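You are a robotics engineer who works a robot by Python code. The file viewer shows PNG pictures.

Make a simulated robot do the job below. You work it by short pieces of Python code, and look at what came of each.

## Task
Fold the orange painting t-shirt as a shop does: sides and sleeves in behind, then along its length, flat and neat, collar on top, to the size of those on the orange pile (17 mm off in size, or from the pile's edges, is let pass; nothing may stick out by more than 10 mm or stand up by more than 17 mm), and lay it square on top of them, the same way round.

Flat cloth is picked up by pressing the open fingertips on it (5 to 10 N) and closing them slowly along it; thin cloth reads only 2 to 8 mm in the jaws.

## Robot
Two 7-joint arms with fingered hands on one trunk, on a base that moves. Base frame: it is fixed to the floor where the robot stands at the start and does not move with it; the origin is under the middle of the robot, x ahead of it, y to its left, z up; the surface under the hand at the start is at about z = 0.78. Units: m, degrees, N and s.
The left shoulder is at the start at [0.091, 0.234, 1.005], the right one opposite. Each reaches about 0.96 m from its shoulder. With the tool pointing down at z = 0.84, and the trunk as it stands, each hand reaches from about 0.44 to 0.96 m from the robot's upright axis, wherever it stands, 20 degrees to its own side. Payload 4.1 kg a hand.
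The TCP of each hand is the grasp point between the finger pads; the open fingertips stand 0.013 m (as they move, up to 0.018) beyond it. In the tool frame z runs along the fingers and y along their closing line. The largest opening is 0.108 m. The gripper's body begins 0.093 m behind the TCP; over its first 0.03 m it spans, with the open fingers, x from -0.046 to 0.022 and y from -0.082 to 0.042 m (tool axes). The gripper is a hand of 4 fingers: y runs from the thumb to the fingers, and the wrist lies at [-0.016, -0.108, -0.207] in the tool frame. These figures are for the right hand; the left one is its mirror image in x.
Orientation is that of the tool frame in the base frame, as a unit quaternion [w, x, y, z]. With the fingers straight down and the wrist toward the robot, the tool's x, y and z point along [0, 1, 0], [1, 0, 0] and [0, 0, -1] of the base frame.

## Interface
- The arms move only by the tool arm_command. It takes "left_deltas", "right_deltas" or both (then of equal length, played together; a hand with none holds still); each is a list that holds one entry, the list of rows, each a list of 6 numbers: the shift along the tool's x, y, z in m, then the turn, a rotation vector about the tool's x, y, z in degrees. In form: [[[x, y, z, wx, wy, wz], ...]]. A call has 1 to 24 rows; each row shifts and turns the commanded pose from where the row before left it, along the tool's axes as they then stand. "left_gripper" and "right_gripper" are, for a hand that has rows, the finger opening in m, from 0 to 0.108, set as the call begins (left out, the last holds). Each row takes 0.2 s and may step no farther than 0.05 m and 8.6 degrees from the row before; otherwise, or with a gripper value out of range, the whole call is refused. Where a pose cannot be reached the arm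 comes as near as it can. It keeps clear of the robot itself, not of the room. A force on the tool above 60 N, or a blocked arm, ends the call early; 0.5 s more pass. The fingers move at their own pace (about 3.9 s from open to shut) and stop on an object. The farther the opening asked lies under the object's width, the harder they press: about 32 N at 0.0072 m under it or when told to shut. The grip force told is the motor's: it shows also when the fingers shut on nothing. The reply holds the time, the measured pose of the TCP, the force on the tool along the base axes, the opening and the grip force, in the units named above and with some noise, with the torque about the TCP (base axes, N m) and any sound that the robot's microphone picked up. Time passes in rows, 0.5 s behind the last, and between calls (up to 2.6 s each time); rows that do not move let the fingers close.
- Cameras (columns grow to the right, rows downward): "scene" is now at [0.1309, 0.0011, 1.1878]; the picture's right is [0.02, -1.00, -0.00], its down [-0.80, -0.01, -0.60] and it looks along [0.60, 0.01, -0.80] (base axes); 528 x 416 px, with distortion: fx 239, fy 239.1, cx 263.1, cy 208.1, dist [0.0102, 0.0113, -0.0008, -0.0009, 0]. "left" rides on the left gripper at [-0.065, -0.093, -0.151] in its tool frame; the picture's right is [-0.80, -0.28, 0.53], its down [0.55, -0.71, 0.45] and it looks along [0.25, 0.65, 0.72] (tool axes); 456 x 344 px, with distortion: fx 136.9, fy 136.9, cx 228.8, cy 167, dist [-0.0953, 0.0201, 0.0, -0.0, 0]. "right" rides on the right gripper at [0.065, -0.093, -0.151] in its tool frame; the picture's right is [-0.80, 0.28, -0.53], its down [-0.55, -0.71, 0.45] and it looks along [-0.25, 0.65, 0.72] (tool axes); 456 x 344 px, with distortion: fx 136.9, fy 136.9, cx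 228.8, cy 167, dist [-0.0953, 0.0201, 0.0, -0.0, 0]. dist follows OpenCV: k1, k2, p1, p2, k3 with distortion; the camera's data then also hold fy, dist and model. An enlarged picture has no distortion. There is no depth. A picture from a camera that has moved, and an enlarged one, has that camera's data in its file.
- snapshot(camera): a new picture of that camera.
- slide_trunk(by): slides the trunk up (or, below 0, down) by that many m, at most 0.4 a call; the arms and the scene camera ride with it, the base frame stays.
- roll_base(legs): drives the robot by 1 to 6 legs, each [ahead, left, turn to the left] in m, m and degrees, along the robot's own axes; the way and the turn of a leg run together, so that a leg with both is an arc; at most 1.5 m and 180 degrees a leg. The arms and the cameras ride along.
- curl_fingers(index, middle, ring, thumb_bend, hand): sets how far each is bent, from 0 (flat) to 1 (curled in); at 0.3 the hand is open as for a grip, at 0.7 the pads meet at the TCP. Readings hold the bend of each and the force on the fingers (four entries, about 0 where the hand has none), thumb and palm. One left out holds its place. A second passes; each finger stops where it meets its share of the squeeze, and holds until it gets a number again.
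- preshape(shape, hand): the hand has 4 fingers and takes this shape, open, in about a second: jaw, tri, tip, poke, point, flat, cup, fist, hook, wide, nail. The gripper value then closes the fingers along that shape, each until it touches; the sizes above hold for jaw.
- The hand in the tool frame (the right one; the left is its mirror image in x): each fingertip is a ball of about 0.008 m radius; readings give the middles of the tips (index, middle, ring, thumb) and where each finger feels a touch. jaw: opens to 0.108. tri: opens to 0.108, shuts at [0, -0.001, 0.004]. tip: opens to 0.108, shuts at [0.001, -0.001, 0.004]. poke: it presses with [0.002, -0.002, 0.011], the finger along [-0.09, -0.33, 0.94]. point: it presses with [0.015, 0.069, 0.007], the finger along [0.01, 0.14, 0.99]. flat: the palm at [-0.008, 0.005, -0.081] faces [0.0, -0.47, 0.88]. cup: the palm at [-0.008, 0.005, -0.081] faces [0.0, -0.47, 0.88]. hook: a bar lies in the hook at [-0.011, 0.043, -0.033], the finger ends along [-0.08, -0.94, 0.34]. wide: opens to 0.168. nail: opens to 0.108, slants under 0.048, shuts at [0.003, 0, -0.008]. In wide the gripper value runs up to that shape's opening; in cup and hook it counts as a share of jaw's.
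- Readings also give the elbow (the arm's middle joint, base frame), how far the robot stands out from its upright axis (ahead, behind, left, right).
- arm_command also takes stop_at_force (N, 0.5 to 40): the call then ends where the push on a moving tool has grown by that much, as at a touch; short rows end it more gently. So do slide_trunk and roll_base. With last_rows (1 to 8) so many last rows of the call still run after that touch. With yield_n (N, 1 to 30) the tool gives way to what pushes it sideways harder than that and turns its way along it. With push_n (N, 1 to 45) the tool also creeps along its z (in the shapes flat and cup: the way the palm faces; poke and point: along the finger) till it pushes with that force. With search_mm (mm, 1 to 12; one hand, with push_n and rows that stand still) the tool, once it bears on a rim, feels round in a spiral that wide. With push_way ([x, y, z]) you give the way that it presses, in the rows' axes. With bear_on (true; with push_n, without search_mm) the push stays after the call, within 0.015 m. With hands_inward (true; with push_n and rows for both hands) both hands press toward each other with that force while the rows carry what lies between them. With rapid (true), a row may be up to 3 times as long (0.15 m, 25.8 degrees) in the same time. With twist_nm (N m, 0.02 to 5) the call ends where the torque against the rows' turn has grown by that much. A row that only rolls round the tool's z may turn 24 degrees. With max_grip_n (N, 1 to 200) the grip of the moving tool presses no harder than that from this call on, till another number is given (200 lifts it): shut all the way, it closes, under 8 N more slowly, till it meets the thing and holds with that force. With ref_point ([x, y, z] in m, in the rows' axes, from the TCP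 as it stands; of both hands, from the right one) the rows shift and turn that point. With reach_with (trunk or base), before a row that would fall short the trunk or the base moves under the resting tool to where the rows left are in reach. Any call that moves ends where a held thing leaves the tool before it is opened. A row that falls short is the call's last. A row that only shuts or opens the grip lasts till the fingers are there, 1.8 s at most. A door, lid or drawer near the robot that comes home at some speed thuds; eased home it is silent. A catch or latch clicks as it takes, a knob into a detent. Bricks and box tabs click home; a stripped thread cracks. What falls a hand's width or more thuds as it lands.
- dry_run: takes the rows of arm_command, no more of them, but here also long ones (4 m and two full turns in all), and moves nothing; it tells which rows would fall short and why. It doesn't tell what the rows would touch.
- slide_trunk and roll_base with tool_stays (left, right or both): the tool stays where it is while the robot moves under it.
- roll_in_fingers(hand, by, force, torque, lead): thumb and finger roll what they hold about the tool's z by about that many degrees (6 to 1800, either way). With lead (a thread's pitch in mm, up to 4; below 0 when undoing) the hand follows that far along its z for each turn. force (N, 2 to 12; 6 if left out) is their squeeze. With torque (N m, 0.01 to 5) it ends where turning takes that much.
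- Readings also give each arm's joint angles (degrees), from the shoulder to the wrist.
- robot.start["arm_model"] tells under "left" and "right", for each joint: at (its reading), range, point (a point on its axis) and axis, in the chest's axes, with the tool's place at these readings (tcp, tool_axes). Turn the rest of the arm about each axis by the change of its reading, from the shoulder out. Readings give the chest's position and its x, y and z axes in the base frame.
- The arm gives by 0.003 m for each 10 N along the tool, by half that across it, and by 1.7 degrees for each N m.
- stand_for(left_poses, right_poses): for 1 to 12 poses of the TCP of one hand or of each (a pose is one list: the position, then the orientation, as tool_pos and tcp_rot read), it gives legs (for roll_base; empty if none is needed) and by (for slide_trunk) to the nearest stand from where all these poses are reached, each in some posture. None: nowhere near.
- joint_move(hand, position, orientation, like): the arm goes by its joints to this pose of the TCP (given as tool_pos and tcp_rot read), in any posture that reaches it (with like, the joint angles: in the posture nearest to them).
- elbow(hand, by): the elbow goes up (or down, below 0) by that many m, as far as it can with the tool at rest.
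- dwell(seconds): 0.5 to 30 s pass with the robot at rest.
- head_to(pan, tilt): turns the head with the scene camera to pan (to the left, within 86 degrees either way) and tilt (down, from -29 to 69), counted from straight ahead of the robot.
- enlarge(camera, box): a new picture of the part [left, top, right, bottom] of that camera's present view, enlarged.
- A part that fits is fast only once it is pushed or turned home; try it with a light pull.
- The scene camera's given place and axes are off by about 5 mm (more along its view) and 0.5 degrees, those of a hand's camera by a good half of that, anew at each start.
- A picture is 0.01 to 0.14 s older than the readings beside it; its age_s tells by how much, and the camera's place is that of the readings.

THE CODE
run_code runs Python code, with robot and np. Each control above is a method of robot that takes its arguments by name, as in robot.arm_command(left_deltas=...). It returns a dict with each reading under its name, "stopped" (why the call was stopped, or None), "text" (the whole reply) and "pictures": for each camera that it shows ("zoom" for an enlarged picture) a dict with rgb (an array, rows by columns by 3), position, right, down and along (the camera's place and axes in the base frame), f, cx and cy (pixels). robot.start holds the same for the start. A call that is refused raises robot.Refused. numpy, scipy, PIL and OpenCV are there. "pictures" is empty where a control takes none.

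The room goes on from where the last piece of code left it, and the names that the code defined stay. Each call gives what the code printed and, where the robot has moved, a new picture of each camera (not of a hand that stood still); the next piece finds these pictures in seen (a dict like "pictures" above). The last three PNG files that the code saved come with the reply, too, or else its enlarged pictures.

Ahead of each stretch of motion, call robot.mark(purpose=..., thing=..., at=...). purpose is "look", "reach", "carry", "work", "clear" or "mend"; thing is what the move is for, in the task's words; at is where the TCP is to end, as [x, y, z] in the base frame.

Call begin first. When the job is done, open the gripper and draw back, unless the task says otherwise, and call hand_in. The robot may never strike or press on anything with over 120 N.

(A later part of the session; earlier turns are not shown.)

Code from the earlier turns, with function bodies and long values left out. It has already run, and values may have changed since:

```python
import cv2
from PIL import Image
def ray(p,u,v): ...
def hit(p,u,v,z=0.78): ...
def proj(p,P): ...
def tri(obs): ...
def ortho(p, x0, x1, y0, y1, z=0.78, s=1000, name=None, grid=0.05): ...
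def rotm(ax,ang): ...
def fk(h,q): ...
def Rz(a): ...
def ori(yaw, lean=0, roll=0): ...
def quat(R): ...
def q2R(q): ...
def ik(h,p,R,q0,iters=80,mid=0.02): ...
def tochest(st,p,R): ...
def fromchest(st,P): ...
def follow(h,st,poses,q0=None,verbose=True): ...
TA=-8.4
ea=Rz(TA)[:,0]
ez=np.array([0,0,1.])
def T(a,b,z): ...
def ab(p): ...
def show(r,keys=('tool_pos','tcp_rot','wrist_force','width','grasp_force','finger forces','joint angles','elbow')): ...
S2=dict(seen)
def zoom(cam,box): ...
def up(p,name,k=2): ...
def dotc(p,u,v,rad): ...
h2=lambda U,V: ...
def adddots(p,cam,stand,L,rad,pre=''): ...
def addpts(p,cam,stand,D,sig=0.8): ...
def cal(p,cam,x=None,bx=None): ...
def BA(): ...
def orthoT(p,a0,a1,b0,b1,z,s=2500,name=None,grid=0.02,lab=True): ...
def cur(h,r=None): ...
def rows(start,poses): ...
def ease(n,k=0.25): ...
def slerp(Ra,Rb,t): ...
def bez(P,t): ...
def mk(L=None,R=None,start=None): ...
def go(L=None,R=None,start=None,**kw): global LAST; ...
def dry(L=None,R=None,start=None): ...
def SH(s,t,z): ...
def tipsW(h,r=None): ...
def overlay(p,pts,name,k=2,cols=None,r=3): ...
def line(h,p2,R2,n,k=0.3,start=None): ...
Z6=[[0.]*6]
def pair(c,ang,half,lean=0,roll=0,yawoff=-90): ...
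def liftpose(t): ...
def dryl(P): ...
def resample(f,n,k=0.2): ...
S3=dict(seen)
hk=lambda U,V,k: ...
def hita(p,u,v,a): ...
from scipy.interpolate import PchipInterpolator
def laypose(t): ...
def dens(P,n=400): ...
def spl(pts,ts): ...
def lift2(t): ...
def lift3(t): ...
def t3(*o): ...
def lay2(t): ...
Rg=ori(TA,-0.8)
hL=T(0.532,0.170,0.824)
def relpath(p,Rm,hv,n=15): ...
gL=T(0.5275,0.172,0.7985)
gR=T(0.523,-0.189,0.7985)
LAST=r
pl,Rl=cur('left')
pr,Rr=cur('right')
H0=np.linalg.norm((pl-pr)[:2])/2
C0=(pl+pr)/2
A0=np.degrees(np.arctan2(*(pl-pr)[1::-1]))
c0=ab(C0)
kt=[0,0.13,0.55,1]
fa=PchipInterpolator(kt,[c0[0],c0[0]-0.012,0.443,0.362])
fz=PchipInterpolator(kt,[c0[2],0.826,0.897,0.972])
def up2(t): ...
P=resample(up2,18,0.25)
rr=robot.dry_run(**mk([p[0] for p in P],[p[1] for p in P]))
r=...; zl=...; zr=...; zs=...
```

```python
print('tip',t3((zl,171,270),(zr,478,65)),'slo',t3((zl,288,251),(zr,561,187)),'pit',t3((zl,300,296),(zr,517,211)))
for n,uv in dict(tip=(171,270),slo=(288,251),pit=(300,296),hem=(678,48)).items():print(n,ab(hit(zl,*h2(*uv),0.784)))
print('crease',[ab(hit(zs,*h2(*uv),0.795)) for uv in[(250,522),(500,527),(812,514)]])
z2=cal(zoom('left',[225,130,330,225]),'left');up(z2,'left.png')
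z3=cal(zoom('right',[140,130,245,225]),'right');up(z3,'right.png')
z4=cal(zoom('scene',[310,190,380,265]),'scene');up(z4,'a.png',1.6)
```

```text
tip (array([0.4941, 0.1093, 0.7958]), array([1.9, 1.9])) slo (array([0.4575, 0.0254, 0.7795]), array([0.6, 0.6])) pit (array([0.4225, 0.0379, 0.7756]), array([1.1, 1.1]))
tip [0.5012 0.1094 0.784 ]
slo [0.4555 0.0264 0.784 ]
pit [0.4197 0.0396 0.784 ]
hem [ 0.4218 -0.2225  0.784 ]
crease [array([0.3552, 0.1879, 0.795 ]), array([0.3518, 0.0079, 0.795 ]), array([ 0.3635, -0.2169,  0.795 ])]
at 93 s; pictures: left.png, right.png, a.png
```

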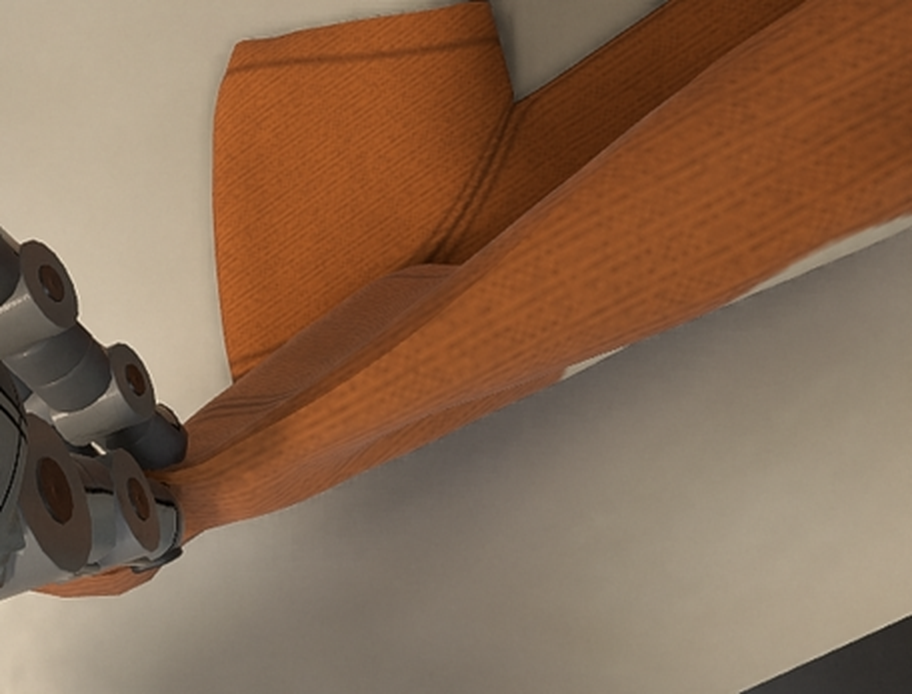

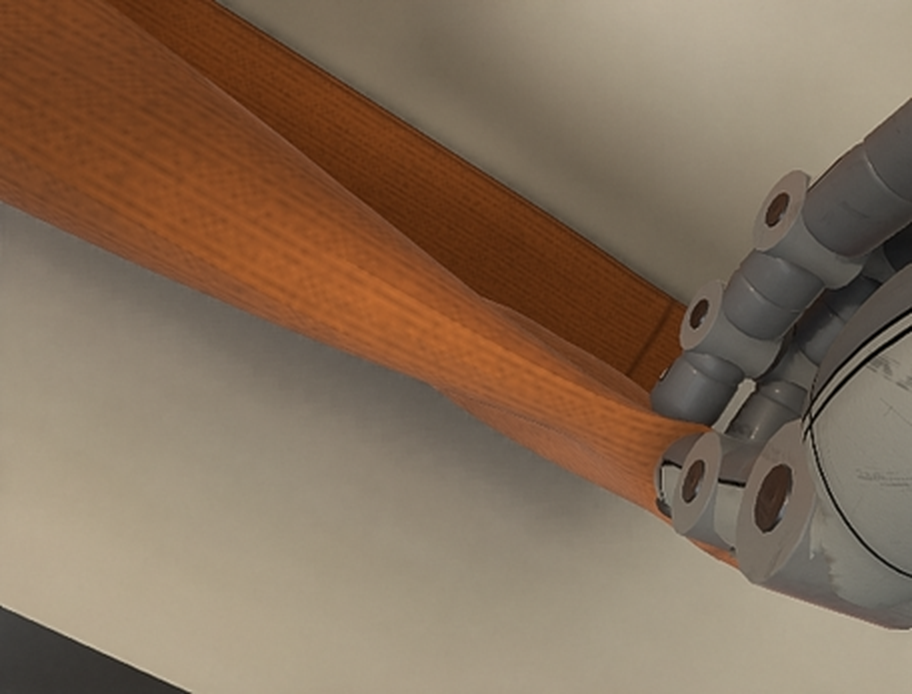

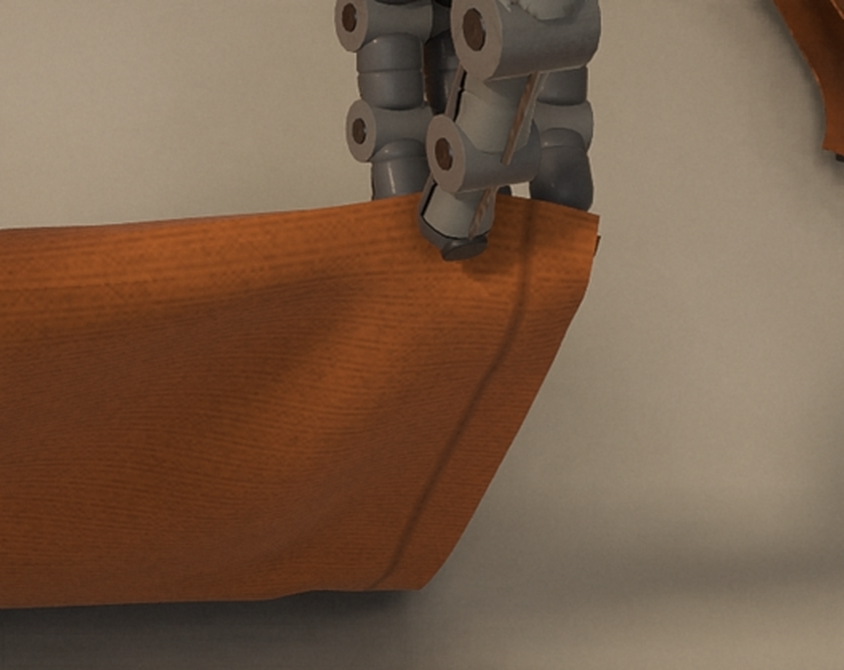

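```python
pl,Rl=cur('left');pr,Rr=cur('right');H0=np.linalg.norm((pl-pr)[:2])/2;C0=(pl+pr)/2;A0=np.degrees(np.arctan2(*(pl-pr)[1::-1]));c0=ab(C0);print(H0,c0,A0)
kt=[0,0.07,0.53,0.82,1]
fa=PchipInterpolator(kt,[c0[0],0.372,0.452,0.510,0.551]);fz=PchipInterpolator(kt,[c0[2],0.954,0.868,0.821,0.803])
def dn2(t): return pair(T(float(fa(t)),c0[1],float(fz(t))),A0+(80.9-A0)*t,H0+(0.1816-H0)*min(1,3*t),lean=25.2-7*t,yawoff=TA-A0)
P=resample(dn2,22,0.2)
rr=robot.dry_run(**mk([p[0] for p in P],[p[1] for p in P]));print(rr['text'])
if 'every row is in reach' in rr['text']:
    robot.mark(purpose='work',thing='orange painting t-shirt',at=P[-1][1][0].tolist())
    r=go([p[0] for p in P],[p[1] for p in P])
    print(r['left_fingertips'],r['right_fingertips'])
    zs=cal(zoom('scene',[170,165,360,280]),'scene');up(zs,'a.png')
    zl=cal(zoom('left',[200,60,456,344]),'left');up(zl,'left.png')
    zr=cal(zoom('right',[0,60,256,344]),'right');up(zr,'right.png')
```

```text
0.18079704090498824 [ 0.3628 -0.0085  0.969 ] 81.05867624913549
every row is in reach
left fingertips at the last pose, as now bent (base frame): [[0.574, 0.079, 0.797], [0.577, 0.097, 0.797], [0.577, 0.115, 0.802], [0.562, 0.089, 0.802]]
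right fingertips at the last pose, as now bent (base frame): [[0.524, -0.262, 0.798], [0.521, -0.28, 0.798], [0.515, -0.297, 0.802], [0.509, -0.267, 0.804]]
t 97.8 stopped None base [-0.1198, 0.012, -8.5] chest [-0.1126, 0.0079, 1.1293]
left {'tool_pos': [0.5728, 0.0891, 0.8032], 'tcp_rot': [-0.12, 0.75, 0.642, -0.102], 'wrist_force': [-1.4, 2.1, 1.7], 'width': 0.0, 'grasp_force': 10.1, 'finger forces': [0.0, 0.1, 0.1, 0.0, 0.0, 0.0], 'joint angles': [65.6, 50.5, -72.7, 101.5, 60.4, -73.5, 67.2], 'elbow': [0.344, 0.396, 1.072]}
right {'tool_pos': [0.515, -0.27, 0.8034], 'tcp_rot': [-0.118, 0.749, 0.643, -0.106], 'wrist_force': [-1.0, -1.5, 0.2], 'width': 0.0072, 'grasp_force': 10.2, 'finger forces': [0.1, 0.0, 0.1, 0.0, 0.1, 0.1], 'joint angles': [81.6, 51.9, -90.8, 80.3, -99.1, 58.3, -129.8], 'elbow': [0.235, -0.48, 1.157]}
  >> left joints allow a turn about the tool's z of: [110.0, -120.0]
  >> right joints allow a turn about the tool's z of: [110.0, -20.0]
left off mm [ 0.2 -1.3  0.2] deg [ 0.1 -0.1 -0.3]
right off mm [-0.1 -1.8  0.4] deg [-0.4  0.1 -0.1]
[[-0.0087, 0.0034, 0.005], [0.0087, 0.0045, 0.0049], [0.0268, -0.0005, 0.0011], [-0.0008, -0.0107, 0.005]] [[0.0094, 0.0089, 0.003], [-0.0093, 0.0095, 0.0033], [-0.0265, 0.0044, -0.0002], [0.0024, -0.0058, 0.0011]]
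at 98 s; pictures: scene, right, left, a.png, left.png, right.png
```

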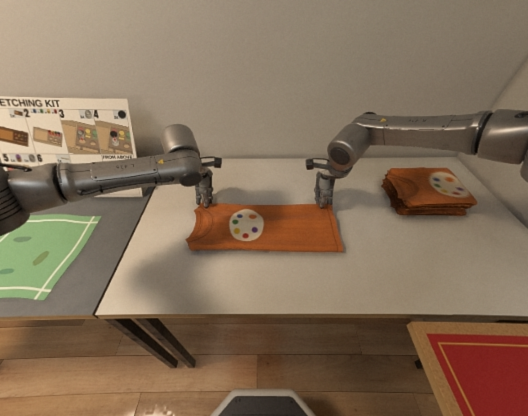

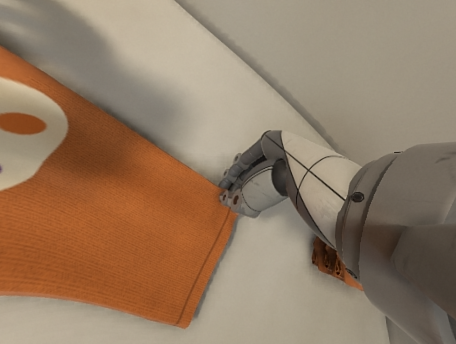

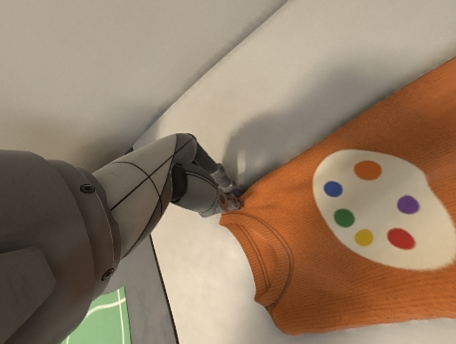

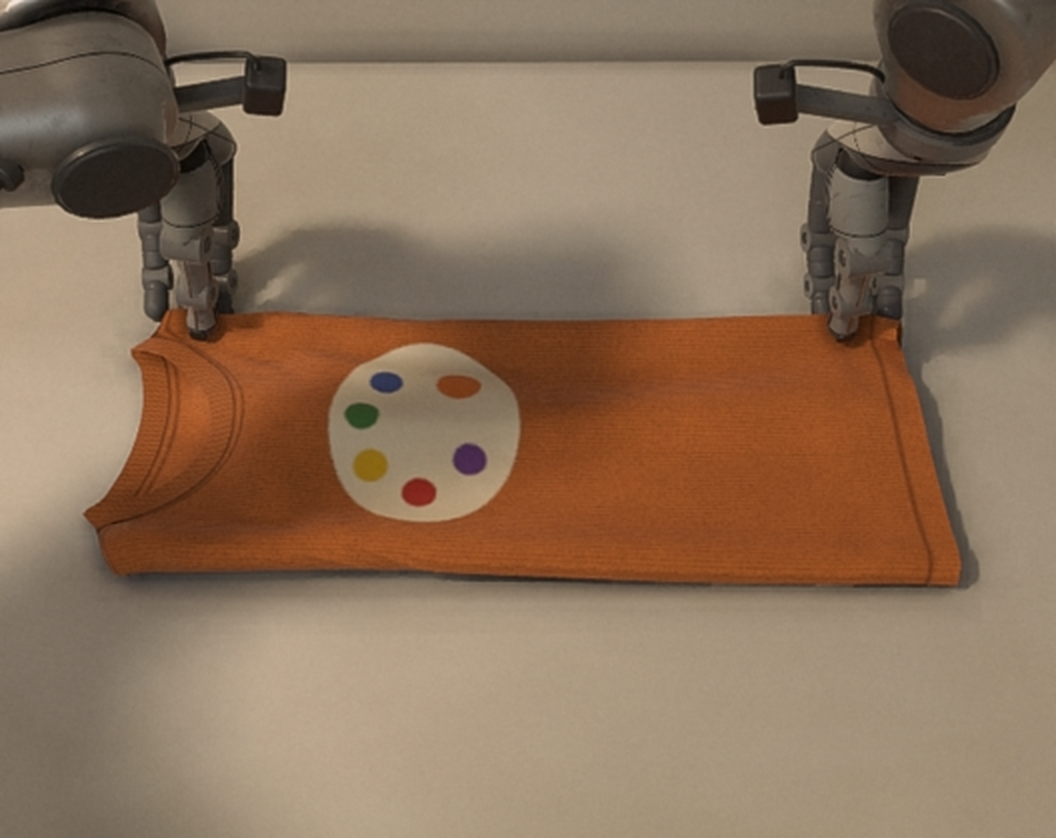

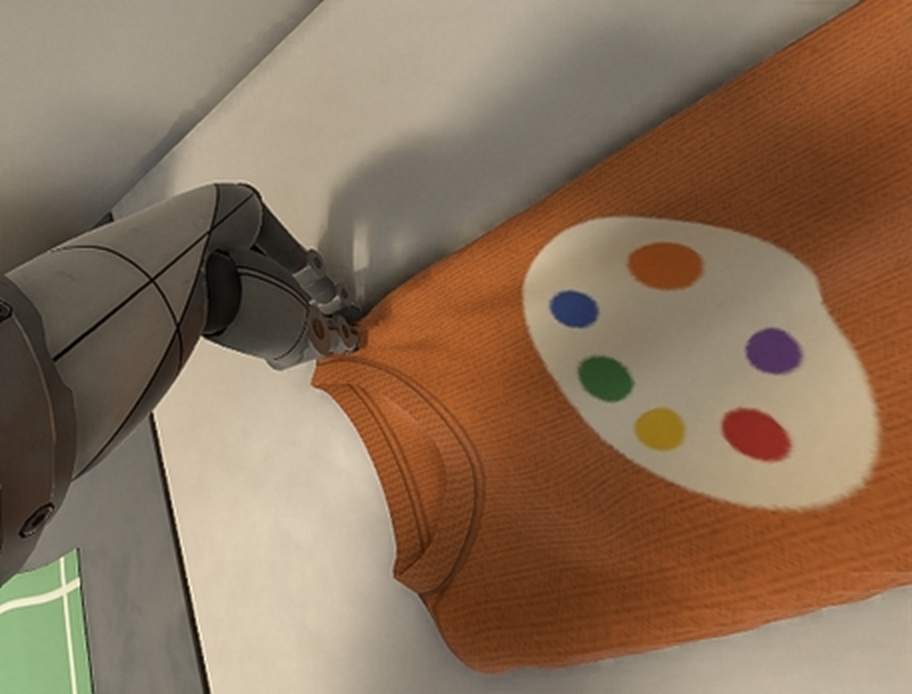

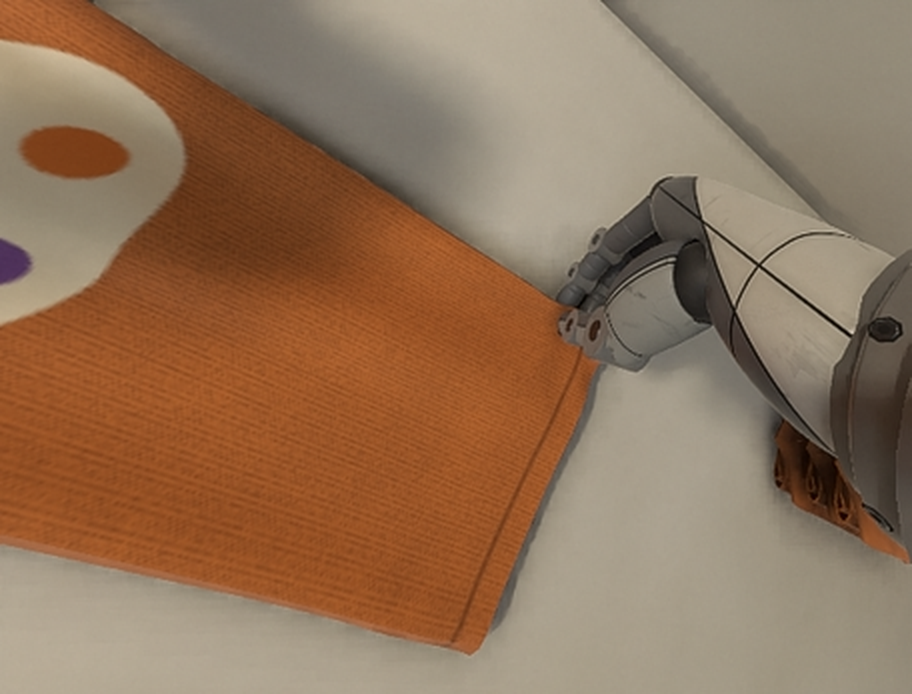

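```python
S8=dict(seen)
for n,o in dict(orange=((zs,458,386),(zl,666,265),(zr,75,152)),blue=((zs,386,382),(zl,574,309)),green=((zs,361,415),(zl,606,379)),yel=((zs,370,465),(zl,660,428)),red=((zs,419,492),(zl,756,434)),purple=((zs,469,459),(zl,774,351)),colN=((zs,84,513),(zl,394,575)),colF=((zs,132,352),(zl,312,384)),hemN=((zs,960,584),(zr,472,655))).items(): print(n,t3(*o))
orthoT(zs,0.34,0.62,-0.28,0.26,0.79,2200,'a.png',grid=0.02)
up(zoom('scene',[200,200,290,260]),'b.png')
print(LAST['time'],ab(cur('left')[0]),ab(cur('right')[0]))
```

```text
orange (array([0.499 , 0.0257, 0.7981]), array([0.7, 0.9, 0.9]))
blue (array([0.4997, 0.0655, 0.8006]), array([0., 0.]))
green (array([0.4714, 0.0757, 0.8065]), array([0.3, 0.3]))
yel (array([0.4463, 0.0698, 0.7962]), array([0.2, 0.2]))
red (array([0.4324, 0.044 , 0.7916]), array([0.1, 0.1]))
purple (array([0.4538, 0.019 , 0.7918]), array([0.1, 0.1]))
colN (array([0.4249, 0.2166, 0.7826]), array([0.4, 0.4]))
colF (array([0.5307, 0.2123, 0.7907]), array([0.2, 0.2]))
hemN (array([ 0.3825, -0.2243,  0.7854]), array([1.3, 1.3]))
97.8 [0.5536 0.1718 0.8032] [ 0.5489 -0.1919  0.8034]
at 98 s; pictures: a.png, b.png
```

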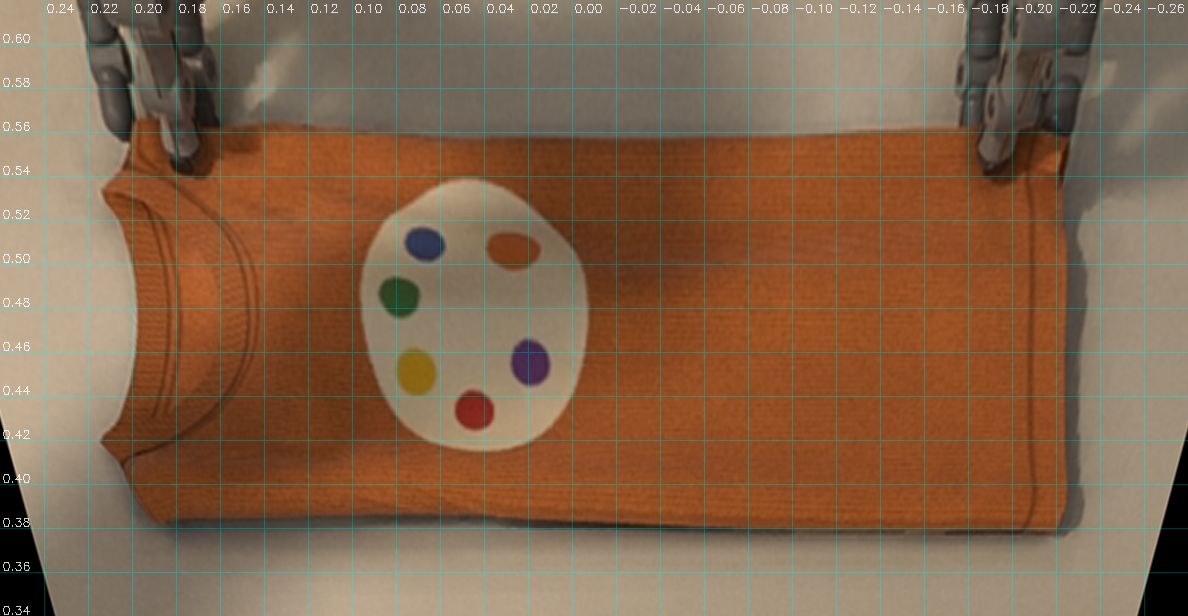

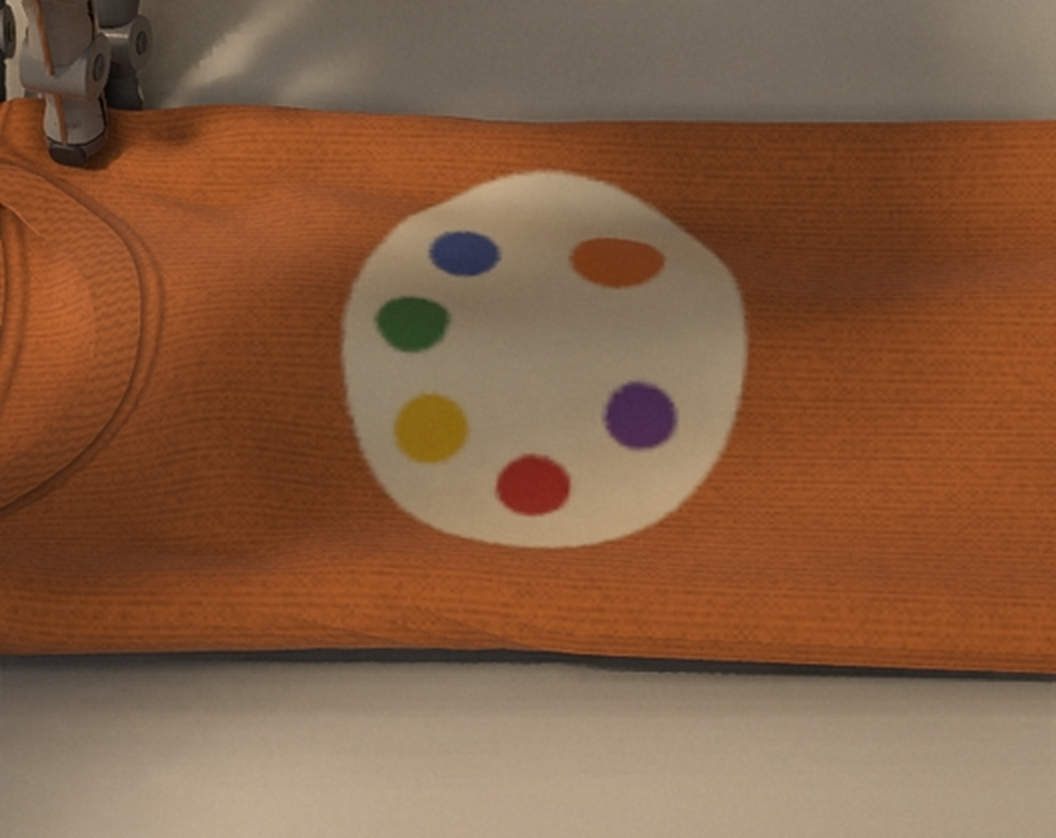

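```python
import os
print(sorted(os.listdir('.'))[-30:])
pR=cal(S3['right'],'right');pL=cal(S3['left'],'left')
A=cv2.resize(S3['right']['rgb'][170:344,0:300],None,fx=3.5,fy=3.5,interpolation=cv2.INTER_CUBIC);Image.fromarray(A).save('a.png')
B=cv2.resize(S3['left']['rgb'][130:344,230:456],None,fx=4,fy=4,interpolation=cv2.INTER_CUBIC);Image.fromarray(B).save('b.png')
C=np.hstack([orthoT(pR,-0.6,0.5,-0.7,0.5,0.0,600,None,0.1),orthoT(cal(S2['scene'],'scene'),-0.6,0.5,-0.7,0.5,0.0,600,None,0.1)]);Image.fromarray(C).save('c.png')
```

```text
['.link', '.mark', '.new', '.shown', 'a.png', 'b.png', 'c.png', 'left.png', 'now.json', 'o1.png', 'o2.png', 'o3.png', 'pics', 'printed.txt', 'right.png', 'zp.png', 'zp2.png']
at 98 s; pictures: a.png, b.png, c.png
```

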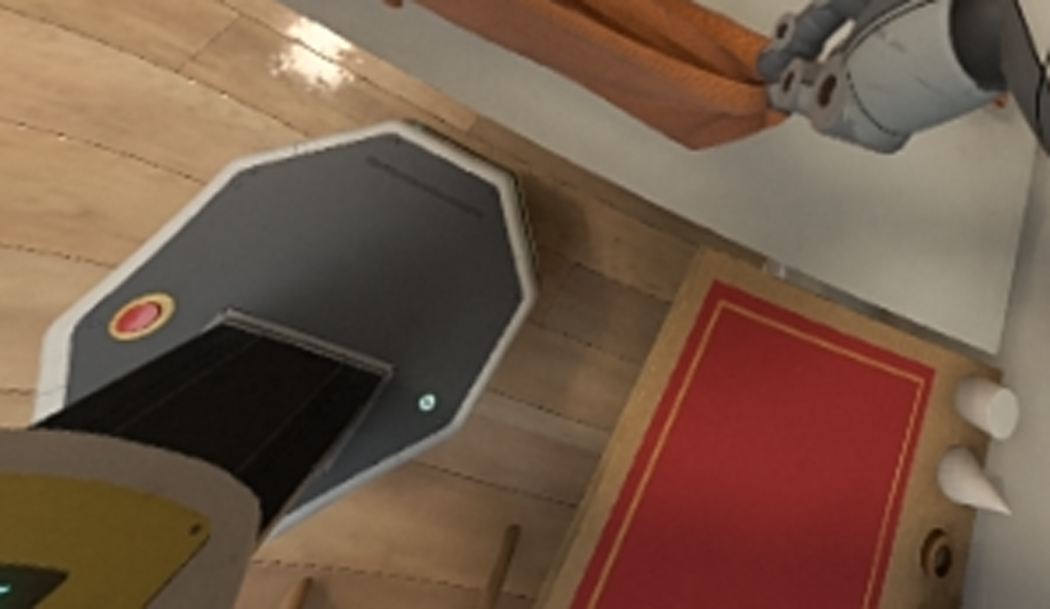

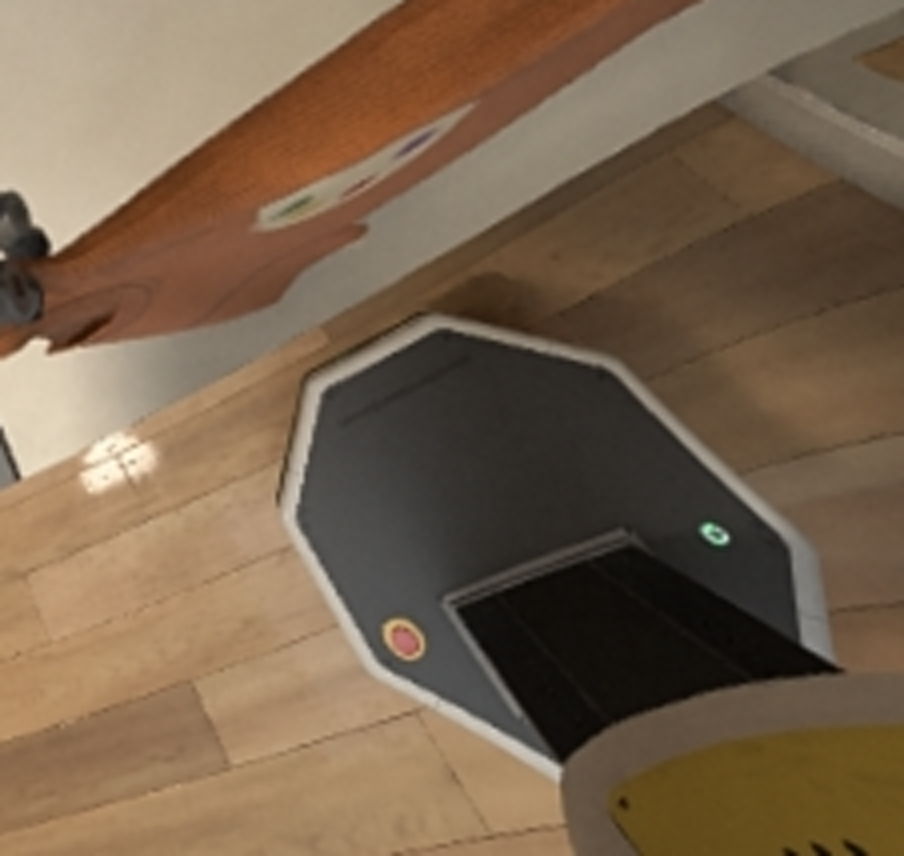

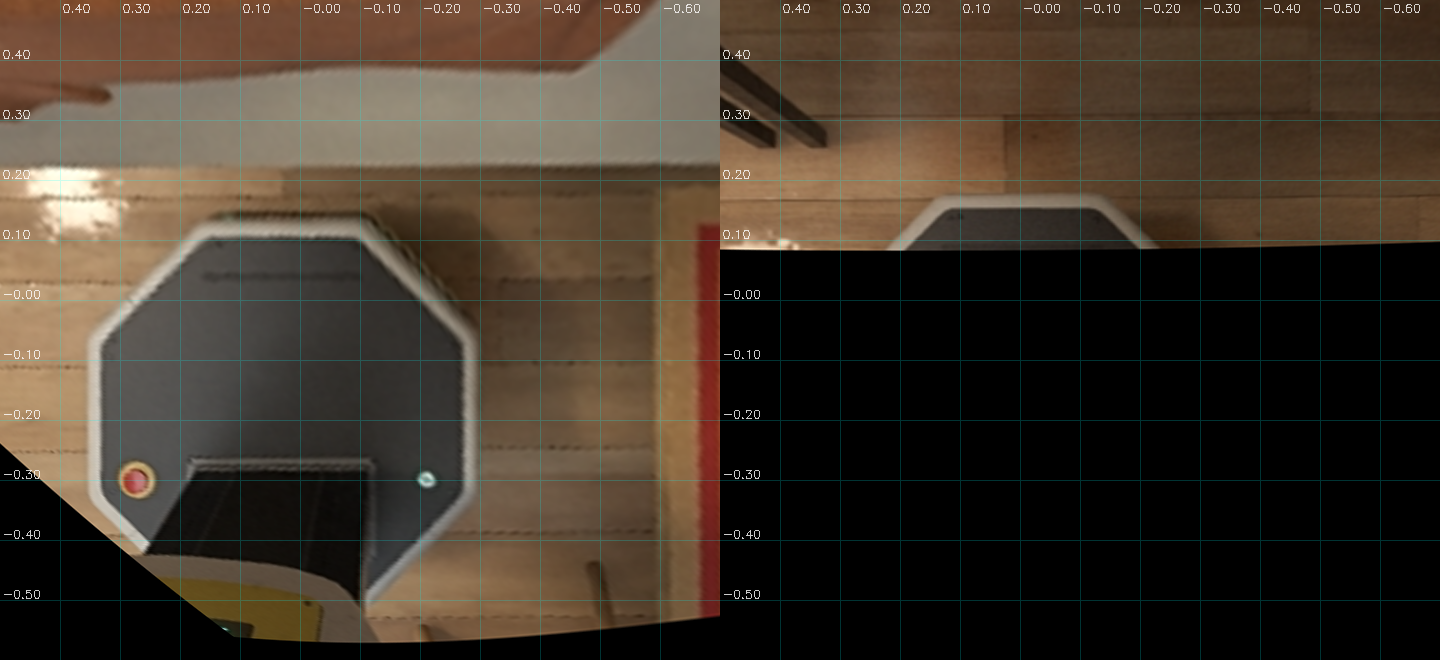

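```python
fa_=lambda U,V:((U+.5)/3.5-.5,(V+.5)/3.5-.5+170);fb_=lambda U,V:((U+.5)/4-.5+230,(V+.5)/4-.5+130)
for n,a_,b_ in [('estop',(141,317),(404,638)),('led',(428,402),(714,533)),('colFL',(228,311),(446,602)),('colFR',(393,370),(626,530)),('FL',(388,121),(306,378)),('FR',(515,176),(430,314)),('R1',(537,292),(612,357)),('L1',(233,160),(283,515))]:
    X,e=tri([(pR,*fa_(*a_)),(pL,*fb_(*b_))]);print(n,ab(X)-[-0.12,-0.006,0],np.round(e,3))
s2=cal(S2['scene'],'scene');s8=cal(S8['scene'],'scene')
X,e=tri([(pR,*fa_(700,246)),(s2,421,311.5),(s8,409,321)]);print('side corner',ab(X),e)
X,e=tri([(pR,*fa_(716,280)),(s2,442,323),(s8,427,333)]);print('mat corner',ab(X),e)
print('leg foot',ab(hit(s2,427,362,0.0)),ab(hit(s8,420,363,0)))
print('table right end',ab(hit(pR,*fa_(998,352),0.78)),'cone',ab(hit(pR,*fa_(975,470),0.78)))
print('chair feet',ab(hit(pR,*fa_(514,527),0)),ab(hit(pR,*fa_(305,581),0)))
def stT(a,b,h,zc): p=T(a,b,0);return (p[0],p[1],TA+h,zc)
def hands(ca,cb,z,lean=0,rl=8,rr_=-8,sp=5,half=0.066,ang=0):
    d=Rz(TA+ang)[:,0];c=T(ca,cb,z)
    return (c+half*d,ori(TA+ang-90-sp,lean,rl)),(c-half*d,ori(TA+ang-90+sp,lean,rr_))
def tab(W): return np.round(ab(W),2)
def test(s,poses,q0):
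    for i,h in enumerate(('left','right')):
        for (q,e,W) in follow(h,s,[p[i] for p in poses],q0[i],verbose=False): print(h[0],'err %.3f'%e,np.round(q),'sh',tab(W[1]),'elb',tab(W[3]),'wr',tab(W[5]))
QQ=[np.array([68,34,-47,66,96,-74,-28.]),np.array([109,14,-107,73,-92,86,-30.])]
for s in [(0.08,-0.05,-40,1.129),(0.12,-0.05,-35,1.129)]:
    print(s);test(stT(*s),[hands(0.6,-0.33,1.05),hands(0.6,-0.625,0.86,20),hands(0.6,-0.625,0.86,20,0,-16)],QQ)
print('pick');test(stT(-0.12,-0.006,0,1.129),[hands(0.469,0,0.80),hands(0.469,0,1.06)],QQ)
```

```text
estop [-0.0728  0.1914  0.2699] [0. 0.]
led [-0.0717 -0.1933  0.267 ] [0. 0.]
colFL [-0.0477  0.1167  0.2733] [0.003 0.003]
colFR [-0.0479 -0.1211  0.268 ] [0.001 0.001]
FL [0.2692 0.1117 0.2834] [0.007 0.007]
FR [ 0.2696 -0.1134  0.1912] [0.003 0.003]
R1 [ 0.1198 -0.2574  0.2524] [0.003 0.003]
L1 [0.119  0.2523 0.2761] [0.001 0.001]
side corner [ 0.206  -0.3272  0.7831] [0.001685463554679033, 0.0014907926758192397, 0.001999434195954594]
mat corner [ 0.184  -0.3577  0.7817] [0.000320153828966254, 0.00023290591185493444, 9.408301654365046e-05]
leg foot [ 0.2752 -0.7453  0.    ] [ 0.2827 -0.7452  0.    ]
table right end [ 0.2326 -0.7737  0.78  ] cone [ 0.0985 -0.7765  0.78  ]
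chair feet [-0.4388 -0.4878  0.    ] [-0.5439 -0.2021  0.    ]
(0.08, -0.05, -40, 1.129)
l err 0.000 [ 72.  64. -47. 109. 100. -69.   9.] sh [0.3  0.07 1.14] elb [0.68 0.1  1.16] wr [ 0.72 -0.22  1.26]
l err 0.054 [ 88.   3. -65.  23.  91. -73. -17.] sh [0.3  0.07 1.15] elb [ 0.51 -0.25  1.11] wr [ 0.68 -0.55  1.08]
l err 0.040 [ 89.   2. -71.  23.  90. -69. -18.] sh [0.3  0.07 1.15] elb [ 0.5  -0.26  1.12] wr [ 0.66 -0.56  1.09]
r err 0.000 [127.  25. -98.  93. -84.  88. -45.] sh [-0.   -0.28  1.16] elb [ 0.27 -0.44  1.39] wr [ 0.48 -0.22  1.26]
r err 0.000 [ 88.  46. -92.  72. -95.  68. -84.] sh [ 0.   -0.29  1.15] elb [ 0.17 -0.63  1.19] wr [ 0.48 -0.59  1.09]
r err 0.000 [  86.   50.  -89.   78. -100.   63.  -77.] sh [ 0.   -0.29  1.15] elb [ 0.14 -0.64  1.18] wr [ 0.46 -0.59  1.08]
(0.12, -0.05, -35, 1.129)
l err 0.000 [ 76.  57. -51. 112.  97. -68.  14.] sh [0.33 0.09 1.15] elb [0.71 0.11 1.16] wr [ 0.72 -0.22  1.26]
l err 0.058 [ 89.  -3. -66.  25.  90. -72. -14.] sh [0.33 0.09 1.15] elb [ 0.53 -0.24  1.11] wr [ 0.68 -0.54  1.08]
l err 0.044 [ 91.  -5. -72.  25.  90. -69. -15.] sh [0.33 0.09 1.15] elb [ 0.52 -0.25  1.11] wr [ 0.66 -0.56  1.08]
r err 0.000 [127.  33. -99. 105. -84.  89. -37.] sh [ 0.06 -0.29  1.16] elb [ 0.3  -0.47  1.4 ] wr [ 0.48 -0.22  1.26]
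r err 0.000 [ 85.  60. -90.  86. -99.  69. -79.] sh [ 0.06 -0.29  1.15] elb [ 0.17 -0.66  1.19] wr [ 0.48 -0.59  1.09]
r err 0.000 [  81.   63.  -86.   91. -104.   65.  -72.] sh [ 0.06 -0.29  1.15] elb [ 0.15 -0.67  1.18] wr [ 0.46 -0.59  1.08]
pick
l err 0.000 [ 63.  28. -54.  77.  96. -74. -41.] sh [-0.03  0.23  1.14] elb [0.32 0.32 1.01] wr [0.59 0.1  1.01]
l err 0.000 [ 84.  35. -48.  78. 112. -86. -29.] sh [-0.03  0.23  1.15] elb [0.34 0.32 1.16] wr [0.59 0.1  1.27]
r err 0.000 [ 103.   12. -112.   84.  -85.   88.   -5.] sh [-0.03 -0.24  1.16] elb [ 0.34 -0.16  1.21] wr [0.34 0.1  1.01]
r err 0.000 [ 127.   26. -106.   87.  -68.  100.  -20.] sh [-0.03 -0.23  1.16] elb [ 0.28 -0.2   1.39] wr [0.34 0.1  1.27]
at 98 s; pictures: none, as the robot has not moved
```

```python
for s in [(0.06,-0.13,-50,1.129),(0.09,-0.12,-50,1.129),(0.07,-0.16,-45,1.129),(0.10,-0.14,-45,1.129)]:
    print(s);test(stT(*s),[hands(0.6,-0.36,1.06),hands(0.6,-0.625,0.86,20)],QQ)
print('pick')
for s in [(-0.12,-0.006,0,1.129),(-0.08,0.10,-15,1.129)]:
    print(s);test(stT(*s),[hands(0.469,0,0.80),hands(0.469,0,1.06),hands(0.50,-0.05,1.07,ang=25),hands(0.52,-0.05,1.07,ang=48)],QQ)
```

```text
(0.06, -0.13, -50, 1.129)
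l err 0.000 [ 53.  85. -30. 117. 108. -69.   5.] sh [ 0.3  -0.04  1.14] elb [0.66 0.07 1.17] wr [ 0.72 -0.25  1.27]
l err 0.000 [ 74.  33. -59.  60.  85. -77.  -3.] sh [ 0.3  -0.05  1.14] elb [ 0.61 -0.26  1.08] wr [ 0.71 -0.59  1.09]
r err 0.000 [132.   9. -94.  78. -80.  87. -51.] sh [-0.06 -0.34  1.16] elb [ 0.24 -0.45  1.38] wr [ 0.48 -0.25  1.27]
r err 0.000 [ 95.  26. -95.  66. -92.  69. -80.] sh [-0.06 -0.35  1.15] elb [ 0.17 -0.65  1.19] wr [ 0.48 -0.59  1.09]
(0.09, -0.12, -50, 1.129)
l err 0.000 [ 55.  85. -32. 122. 106. -67.  10.] sh [ 0.33 -0.04  1.14] elb [0.69 0.08 1.17] wr [ 0.72 -0.25  1.27]
l err 0.000 [ 74.  33. -61.  65.  85. -76.   2.] sh [ 0.33 -0.04  1.14] elb [ 0.64 -0.26  1.09] wr [ 0.71 -0.59  1.09]
r err 0.000 [133.  13. -94.  85. -81.  87. -48.] sh [-0.03 -0.33  1.16] elb [ 0.25 -0.46  1.39] wr [ 0.48 -0.25  1.27]
r err 0.000 [ 94.  31. -95.  72. -94.  68. -78.] sh [-0.03 -0.34  1.15] elb [ 0.18 -0.66  1.2 ] wr [ 0.48 -0.59  1.09]
(0.07, -0.16, -45, 1.129)
l err 0.000 [ 58.  82. -33. 118. 108. -69.   4.] sh [ 0.3  -0.06  1.14] elb [0.66 0.07 1.17] wr [ 0.72 -0.25  1.27]
l err 0.000 [ 75.  31. -61.  64.  86. -77.  -1.] sh [ 0.3  -0.06  1.15] elb [ 0.62 -0.26  1.09] wr [ 0.71 -0.59  1.09]
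r err 0.000 [133.  11. -95.  83. -78.  89. -45.] sh [-0.03 -0.38  1.16] elb [ 0.27 -0.48  1.39] wr [ 0.48 -0.25  1.27]
r err 0.000 [ 95.  33. -96.  77. -95.  70. -71.] sh [-0.03 -0.39  1.15] elb [ 0.19 -0.7   1.2 ] wr [ 0.48 -0.59  1.09]
(0.1, -0.14, -45, 1.129)
l err 0.000 [ 61.  80. -37. 122. 106. -68.  11.] sh [ 0.33 -0.04  1.14] elb [0.7  0.08 1.17] wr [ 0.72 -0.25  1.27]
l err 0.000 [ 76.  28. -62.  65.  85. -76.   3.] sh [ 0.33 -0.04  1.15] elb [ 0.64 -0.26  1.09] wr [ 0.71 -0.59  1.09]
r err 0.000 [133.  16. -95.  91. -79.  88. -42.] sh [-0.   -0.36  1.16] elb [ 0.28 -0.48  1.4 ] wr [ 0.48 -0.25  1.27]
r err 0.000 [ 94.  38. -95.  82. -96.  69. -71.] sh [ 0.   -0.37  1.15] elb [ 0.19 -0.7   1.21] wr [ 0.48 -0.59  1.09]
pick
(-0.12, -0.006, 0, 1.129)
l err 0.000 [ 63.  28. -54.  77.  96. -74. -41.] sh [-0.03  0.23  1.14] elb [0.32 0.32 1.01] wr [0.59 0.1  1.01]
l err 0.000 [ 84.  35. -48.  78. 112. -86. -29.] sh [-0.03  0.23  1.15] elb [0.34 0.32 1.16] wr [0.59 0.1  1.27]
l err 0.000 [ 85.  37. -51.  85.  99. -75.  -2.] sh [-0.03  0.23  1.15] elb [0.34 0.34 1.17] wr [0.56 0.09 1.28]
l err 0.000 [ 85.  45. -58.  97.  87. -67.  27.] sh [-0.03  0.23  1.15] elb [0.32 0.38 1.18] wr [0.52 0.11 1.28]
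r err 0.000 [ 103.   12. -112.   84.  -85.   88.   -5.] sh [-0.03 -0.24  1.16] elb [ 0.34 -0.16  1.21] wr [0.34 0.1  1.01]
r err 0.000 [ 127.   26. -106.   87.  -68.  100.  -20.] sh [-0.03 -0.23  1.16] elb [ 0.28 -0.2   1.39] wr [0.34 0.1  1.27]
r err 0.000 [ 124.   43. -102.  101.  -85.   93.  -43.] sh [-0.03 -0.24  1.16] elb [ 0.27 -0.31  1.39] wr [ 0.34 -0.01  1.28]
r err 0.000 [117.  52. -94. 104. -97.  85. -66.] sh [-0.03 -0.24  1.16] elb [ 0.27 -0.38  1.36] wr [ 0.36 -0.07  1.28]
(-0.08, 0.1, -15, 1.129)
l err 0.000 [ 56.  41. -54.  98.  89. -64. -21.] sh [0.07 0.31 1.14] elb [0.41 0.4  1.  ] wr [0.59 0.1  1.01]
l err 0.000 [ 79.  49. -48.  99. 109. -77. -11.] sh [0.07 0.3  1.15] elb [0.44 0.4  1.16] wr [0.59 0.1  1.27]
l err 0.000 [ 82.  51. -55. 103.  94. -68.  18.] sh [0.07 0.3  1.15] elb [0.44 0.4  1.18] wr [0.56 0.1  1.28]
l err 0.000 [ 85.  57. -62. 113.  80. -66.  49.] sh [0.07 0.3  1.15] elb [0.43 0.43 1.2 ] wr [0.52 0.11 1.28]
r err 0.000 [ 107.   10. -111.   92.  -90.   84.   -8.] sh [-0.05 -0.15  1.16] elb [ 0.33 -0.14  1.23] wr [0.34 0.1  1.01]
r err 0.000 [ 130.   26. -102.   95.  -72.   96.  -25.] sh [-0.06 -0.14  1.16] elb [ 0.24 -0.18  1.4 ] wr [0.35 0.1  1.27]
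r err 0.000 [124.  42. -98. 104. -90.  89. -50.] sh [-0.05 -0.14  1.16] elb [ 0.22 -0.29  1.39] wr [ 0.34 -0.01  1.28]
r err 0.000 [115.  51. -91. 105. -99.  79. -76.] sh [-0.05 -0.15  1.16] elb [ 0.21 -0.35  1.35] wr [ 0.36 -0.07  1.28]
at 98 s; pictures: none, as the robot has not moved
```

```python
pl,Rl=cur('left');pr,Rr=cur('right')
(hL,RL),(hR,RR)=hands(0.469,-0.003,0.835,lean=-2)
def relpath2(p,Rm,hv,Rt,mids,n=19):
    first=[(p+(0.0022*ea+0.0018*ez)*(i+1),Rm) for i in range(5)]
    p1=first[-1][0];ts=ease(n,0.25)
    tr=np.clip((np.arange(n)+1-1.5)/(n-3.0),0,1)
    return first+[(q,slerp(Rm,Rt,t)) for q,t in zip(spl([p1,p1-0.03*Rm[:,2]]+mids+[hv],ts),tr)]
L=relpath2(pl,Rl,hL,RL,[T(0.565,0.14,0.868),T(0.545,0.04,0.865)])
R=relpath2(pr,Rr,hR,RR,[T(0.53,-0.17,0.868),T(0.42,-0.05,0.865)])
rr=robot.dry_run(**mk(L,R));print(rr['text'])
```

```text
every row is in reach
left fingertips at the last pose, as now bent (base frame): [[0.519, -0.084, 0.832], [0.536, -0.089, 0.829], [0.555, -0.088, 0.831], [0.53, -0.072, 0.83]]
right fingertips at the last pose, as now bent (base frame): [[0.407, -0.071, 0.834], [0.389, -0.07, 0.831], [0.371, -0.065, 0.831], [0.401, -0.056, 0.834]]
at 98 s; pictures: scene
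```

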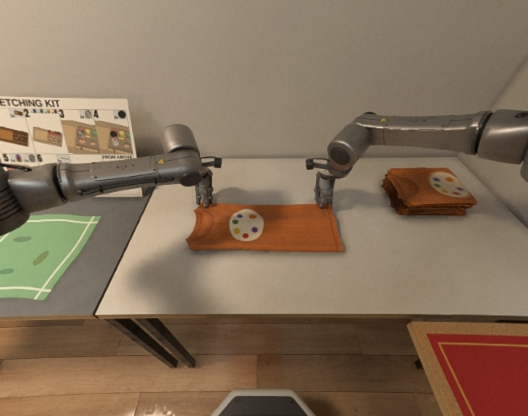

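```python
def spheres(h,p,Rm):
    m=1 if h=='right' else -1
    S=[([0.065,-0.093,-0.155],0.022),([0.035,-0.09,-0.16],0.02),([-0.01,0,-0.01],0.035),([-0.012,0,-0.06],0.045),([-0.012,-0.03,-0.11],0.042),([-0.016,-0.075,-0.163],0.045),([-0.016,-0.108,-0.207],0.055)]
    return [(p+Rm@(np.array(c)*[m,1,1]),r_) for c,r_ in S]
def gap(pL,pR): return min(np.linalg.norm(a[0]-b[0])-a[1]-b[1] for a in spheres('left',*pL) for b in spheres('right',*pR))
g=[gap(a,b) for a,b in zip(L,R)];print(np.round(g,3))
if min(g)>0.012:
    robot.mark(purpose='reach',thing='orange painting t-shirt',at=hR.tolist())
    r=go(L,R,left_gripper=0.04,right_gripper=0.04)
    print(r['left_fingertips'],r['right_fingertips'])
    zs=cal(zoom('scene',[170,165,360,280]),'scene');up(zs,'a.png')
```

```text
[0.188 0.188 0.188 0.188 0.188 0.189 0.191 0.195 0.2   0.194 0.175 0.157
 0.137 0.116 0.094 0.072 0.053 0.036 0.023 0.016 0.016 0.018 0.02  0.02 ]
t 103.8 stopped None base [-0.1198, 0.012, -8.5] chest [-0.1124, 0.0087, 1.1286]
left {'tool_pos': [0.5295, -0.0816, 0.8353], 'tcp_rot': [0.012, 0.99, -0.116, -0.073], 'wrist_force': [-1.9, 1.7, -3.9], 'width': 0.04, 'grasp_force': 0.0, 'finger forces': [0.0, 0.1, 0.0, 0.0, 0.0, 0.0], 'joint angles': [68.7, 32.7, -58.7, 79.7, 104.8, -69.4, -40.6], 'elbow': [0.374, 0.284, 1.049]}
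right {'tool_pos': [0.3989, -0.062, 0.8353], 'tcp_rot': [0.02, 0.997, -0.028, 0.068], 'wrist_force': [-3.9, -0.5, 0.3], 'width': 0.0391, 'grasp_force': 0.1, 'finger forces': [0.1, 0.0, 0.0, 0.1, 0.1, 0.0], 'joint angles': [100.0, 15.6, -101.5, 85.7, -90.5, 99.8, -5.3], 'elbow': [0.32, -0.232, 1.198]}
  >> left joints allow a turn about the tool's z of: [40.0, -10.0]
  >> right joints allow a turn about the tool's z of: [10.0, -240.0]
left off mm [ 0.7 -0.5  0.3] deg [-0.3  0.2  0.2]
right off mm [ 0.7 -0.2  0.3] deg [-0.1  0.1  0. ]
[[-0.0091, 0.0279, 0.0046], [0.0098, 0.0281, 0.0034], [0.0267, 0.0274, -0.0001], [0.002, -0.0292, 0.0023]] [[0.0086, 0.0278, 0.0038], [-0.0088, 0.0272, 0.0053], [-0.0267, 0.0277, -0.0003], [-0.0021, -0.0273, 0.0027]]
at 104 s; pictures: scene, right, left, a.png
```

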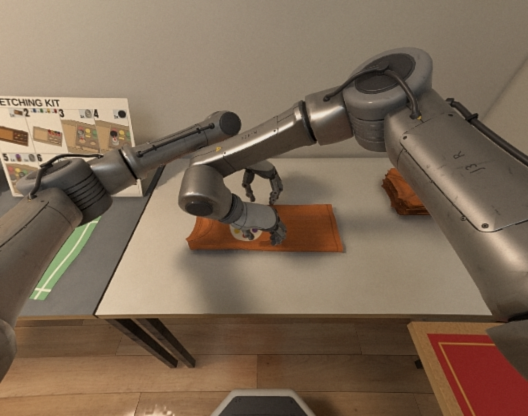

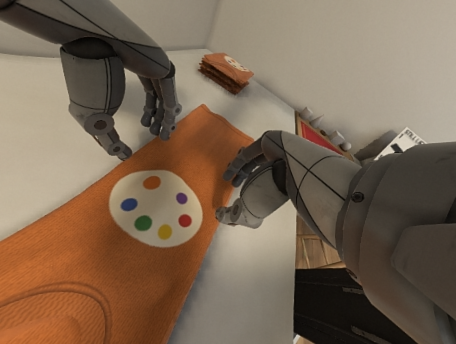

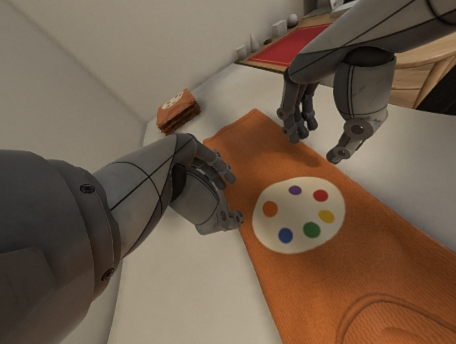

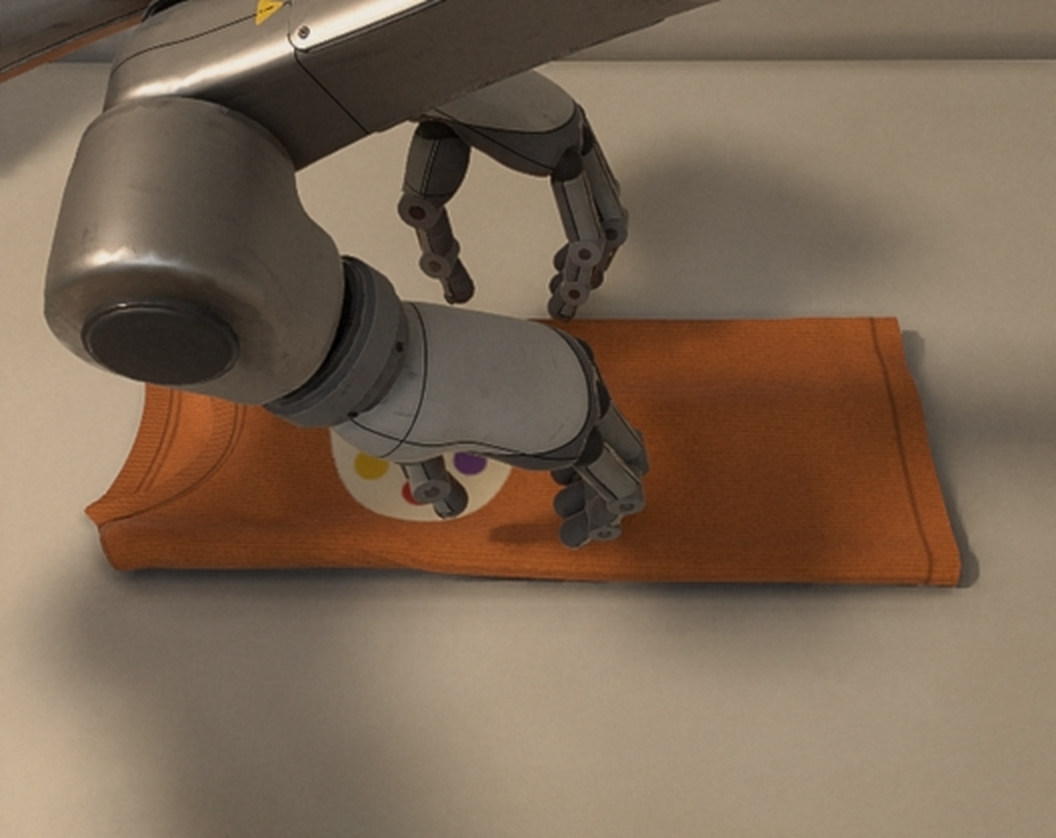

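```python
S9=dict(seen)
pL9=cal(S9['left'],'left');pR9=cal(S9['right'],'right')
zl=cal(zoom('left',[190,95,400,290]),'left');zr=cal(zoom('right',[60,90,270,290]),'right')
A=orthoT(zl,0.35,0.59,-0.26,0.24,0.79,2200,None,0.02);B=orthoT(zr,0.35,0.59,-0.26,0.24,0.79,2200,None,0.02)
Image.fromarray(np.vstack([A,B])).save('a.png')
ld=np.vstack([tipsW('left'),tipsW('right')]);ld[:,2]=0.79
overlay(zl,list(ld),'left.png');overlay(zr,list(ld),'right.png')
print([ab(x) for x in tipsW('left')],[ab(x) for x in tipsW('right')])
```

```text
[array([ 0.5238, -0.0305,  0.8332]), array([ 0.5426, -0.0323,  0.8317]), array([ 0.5598, -0.033 ,  0.8327]), array([0.5398, 0.0255, 0.8316])] [array([ 0.4151, -0.03  ,  0.8337]), array([ 0.3981, -0.0311,  0.8298]), array([ 0.3797, -0.0331,  0.8329]), array([0.3996, 0.0239, 0.8314])]
at 104 s; pictures: a.png, left.png, right.png
```

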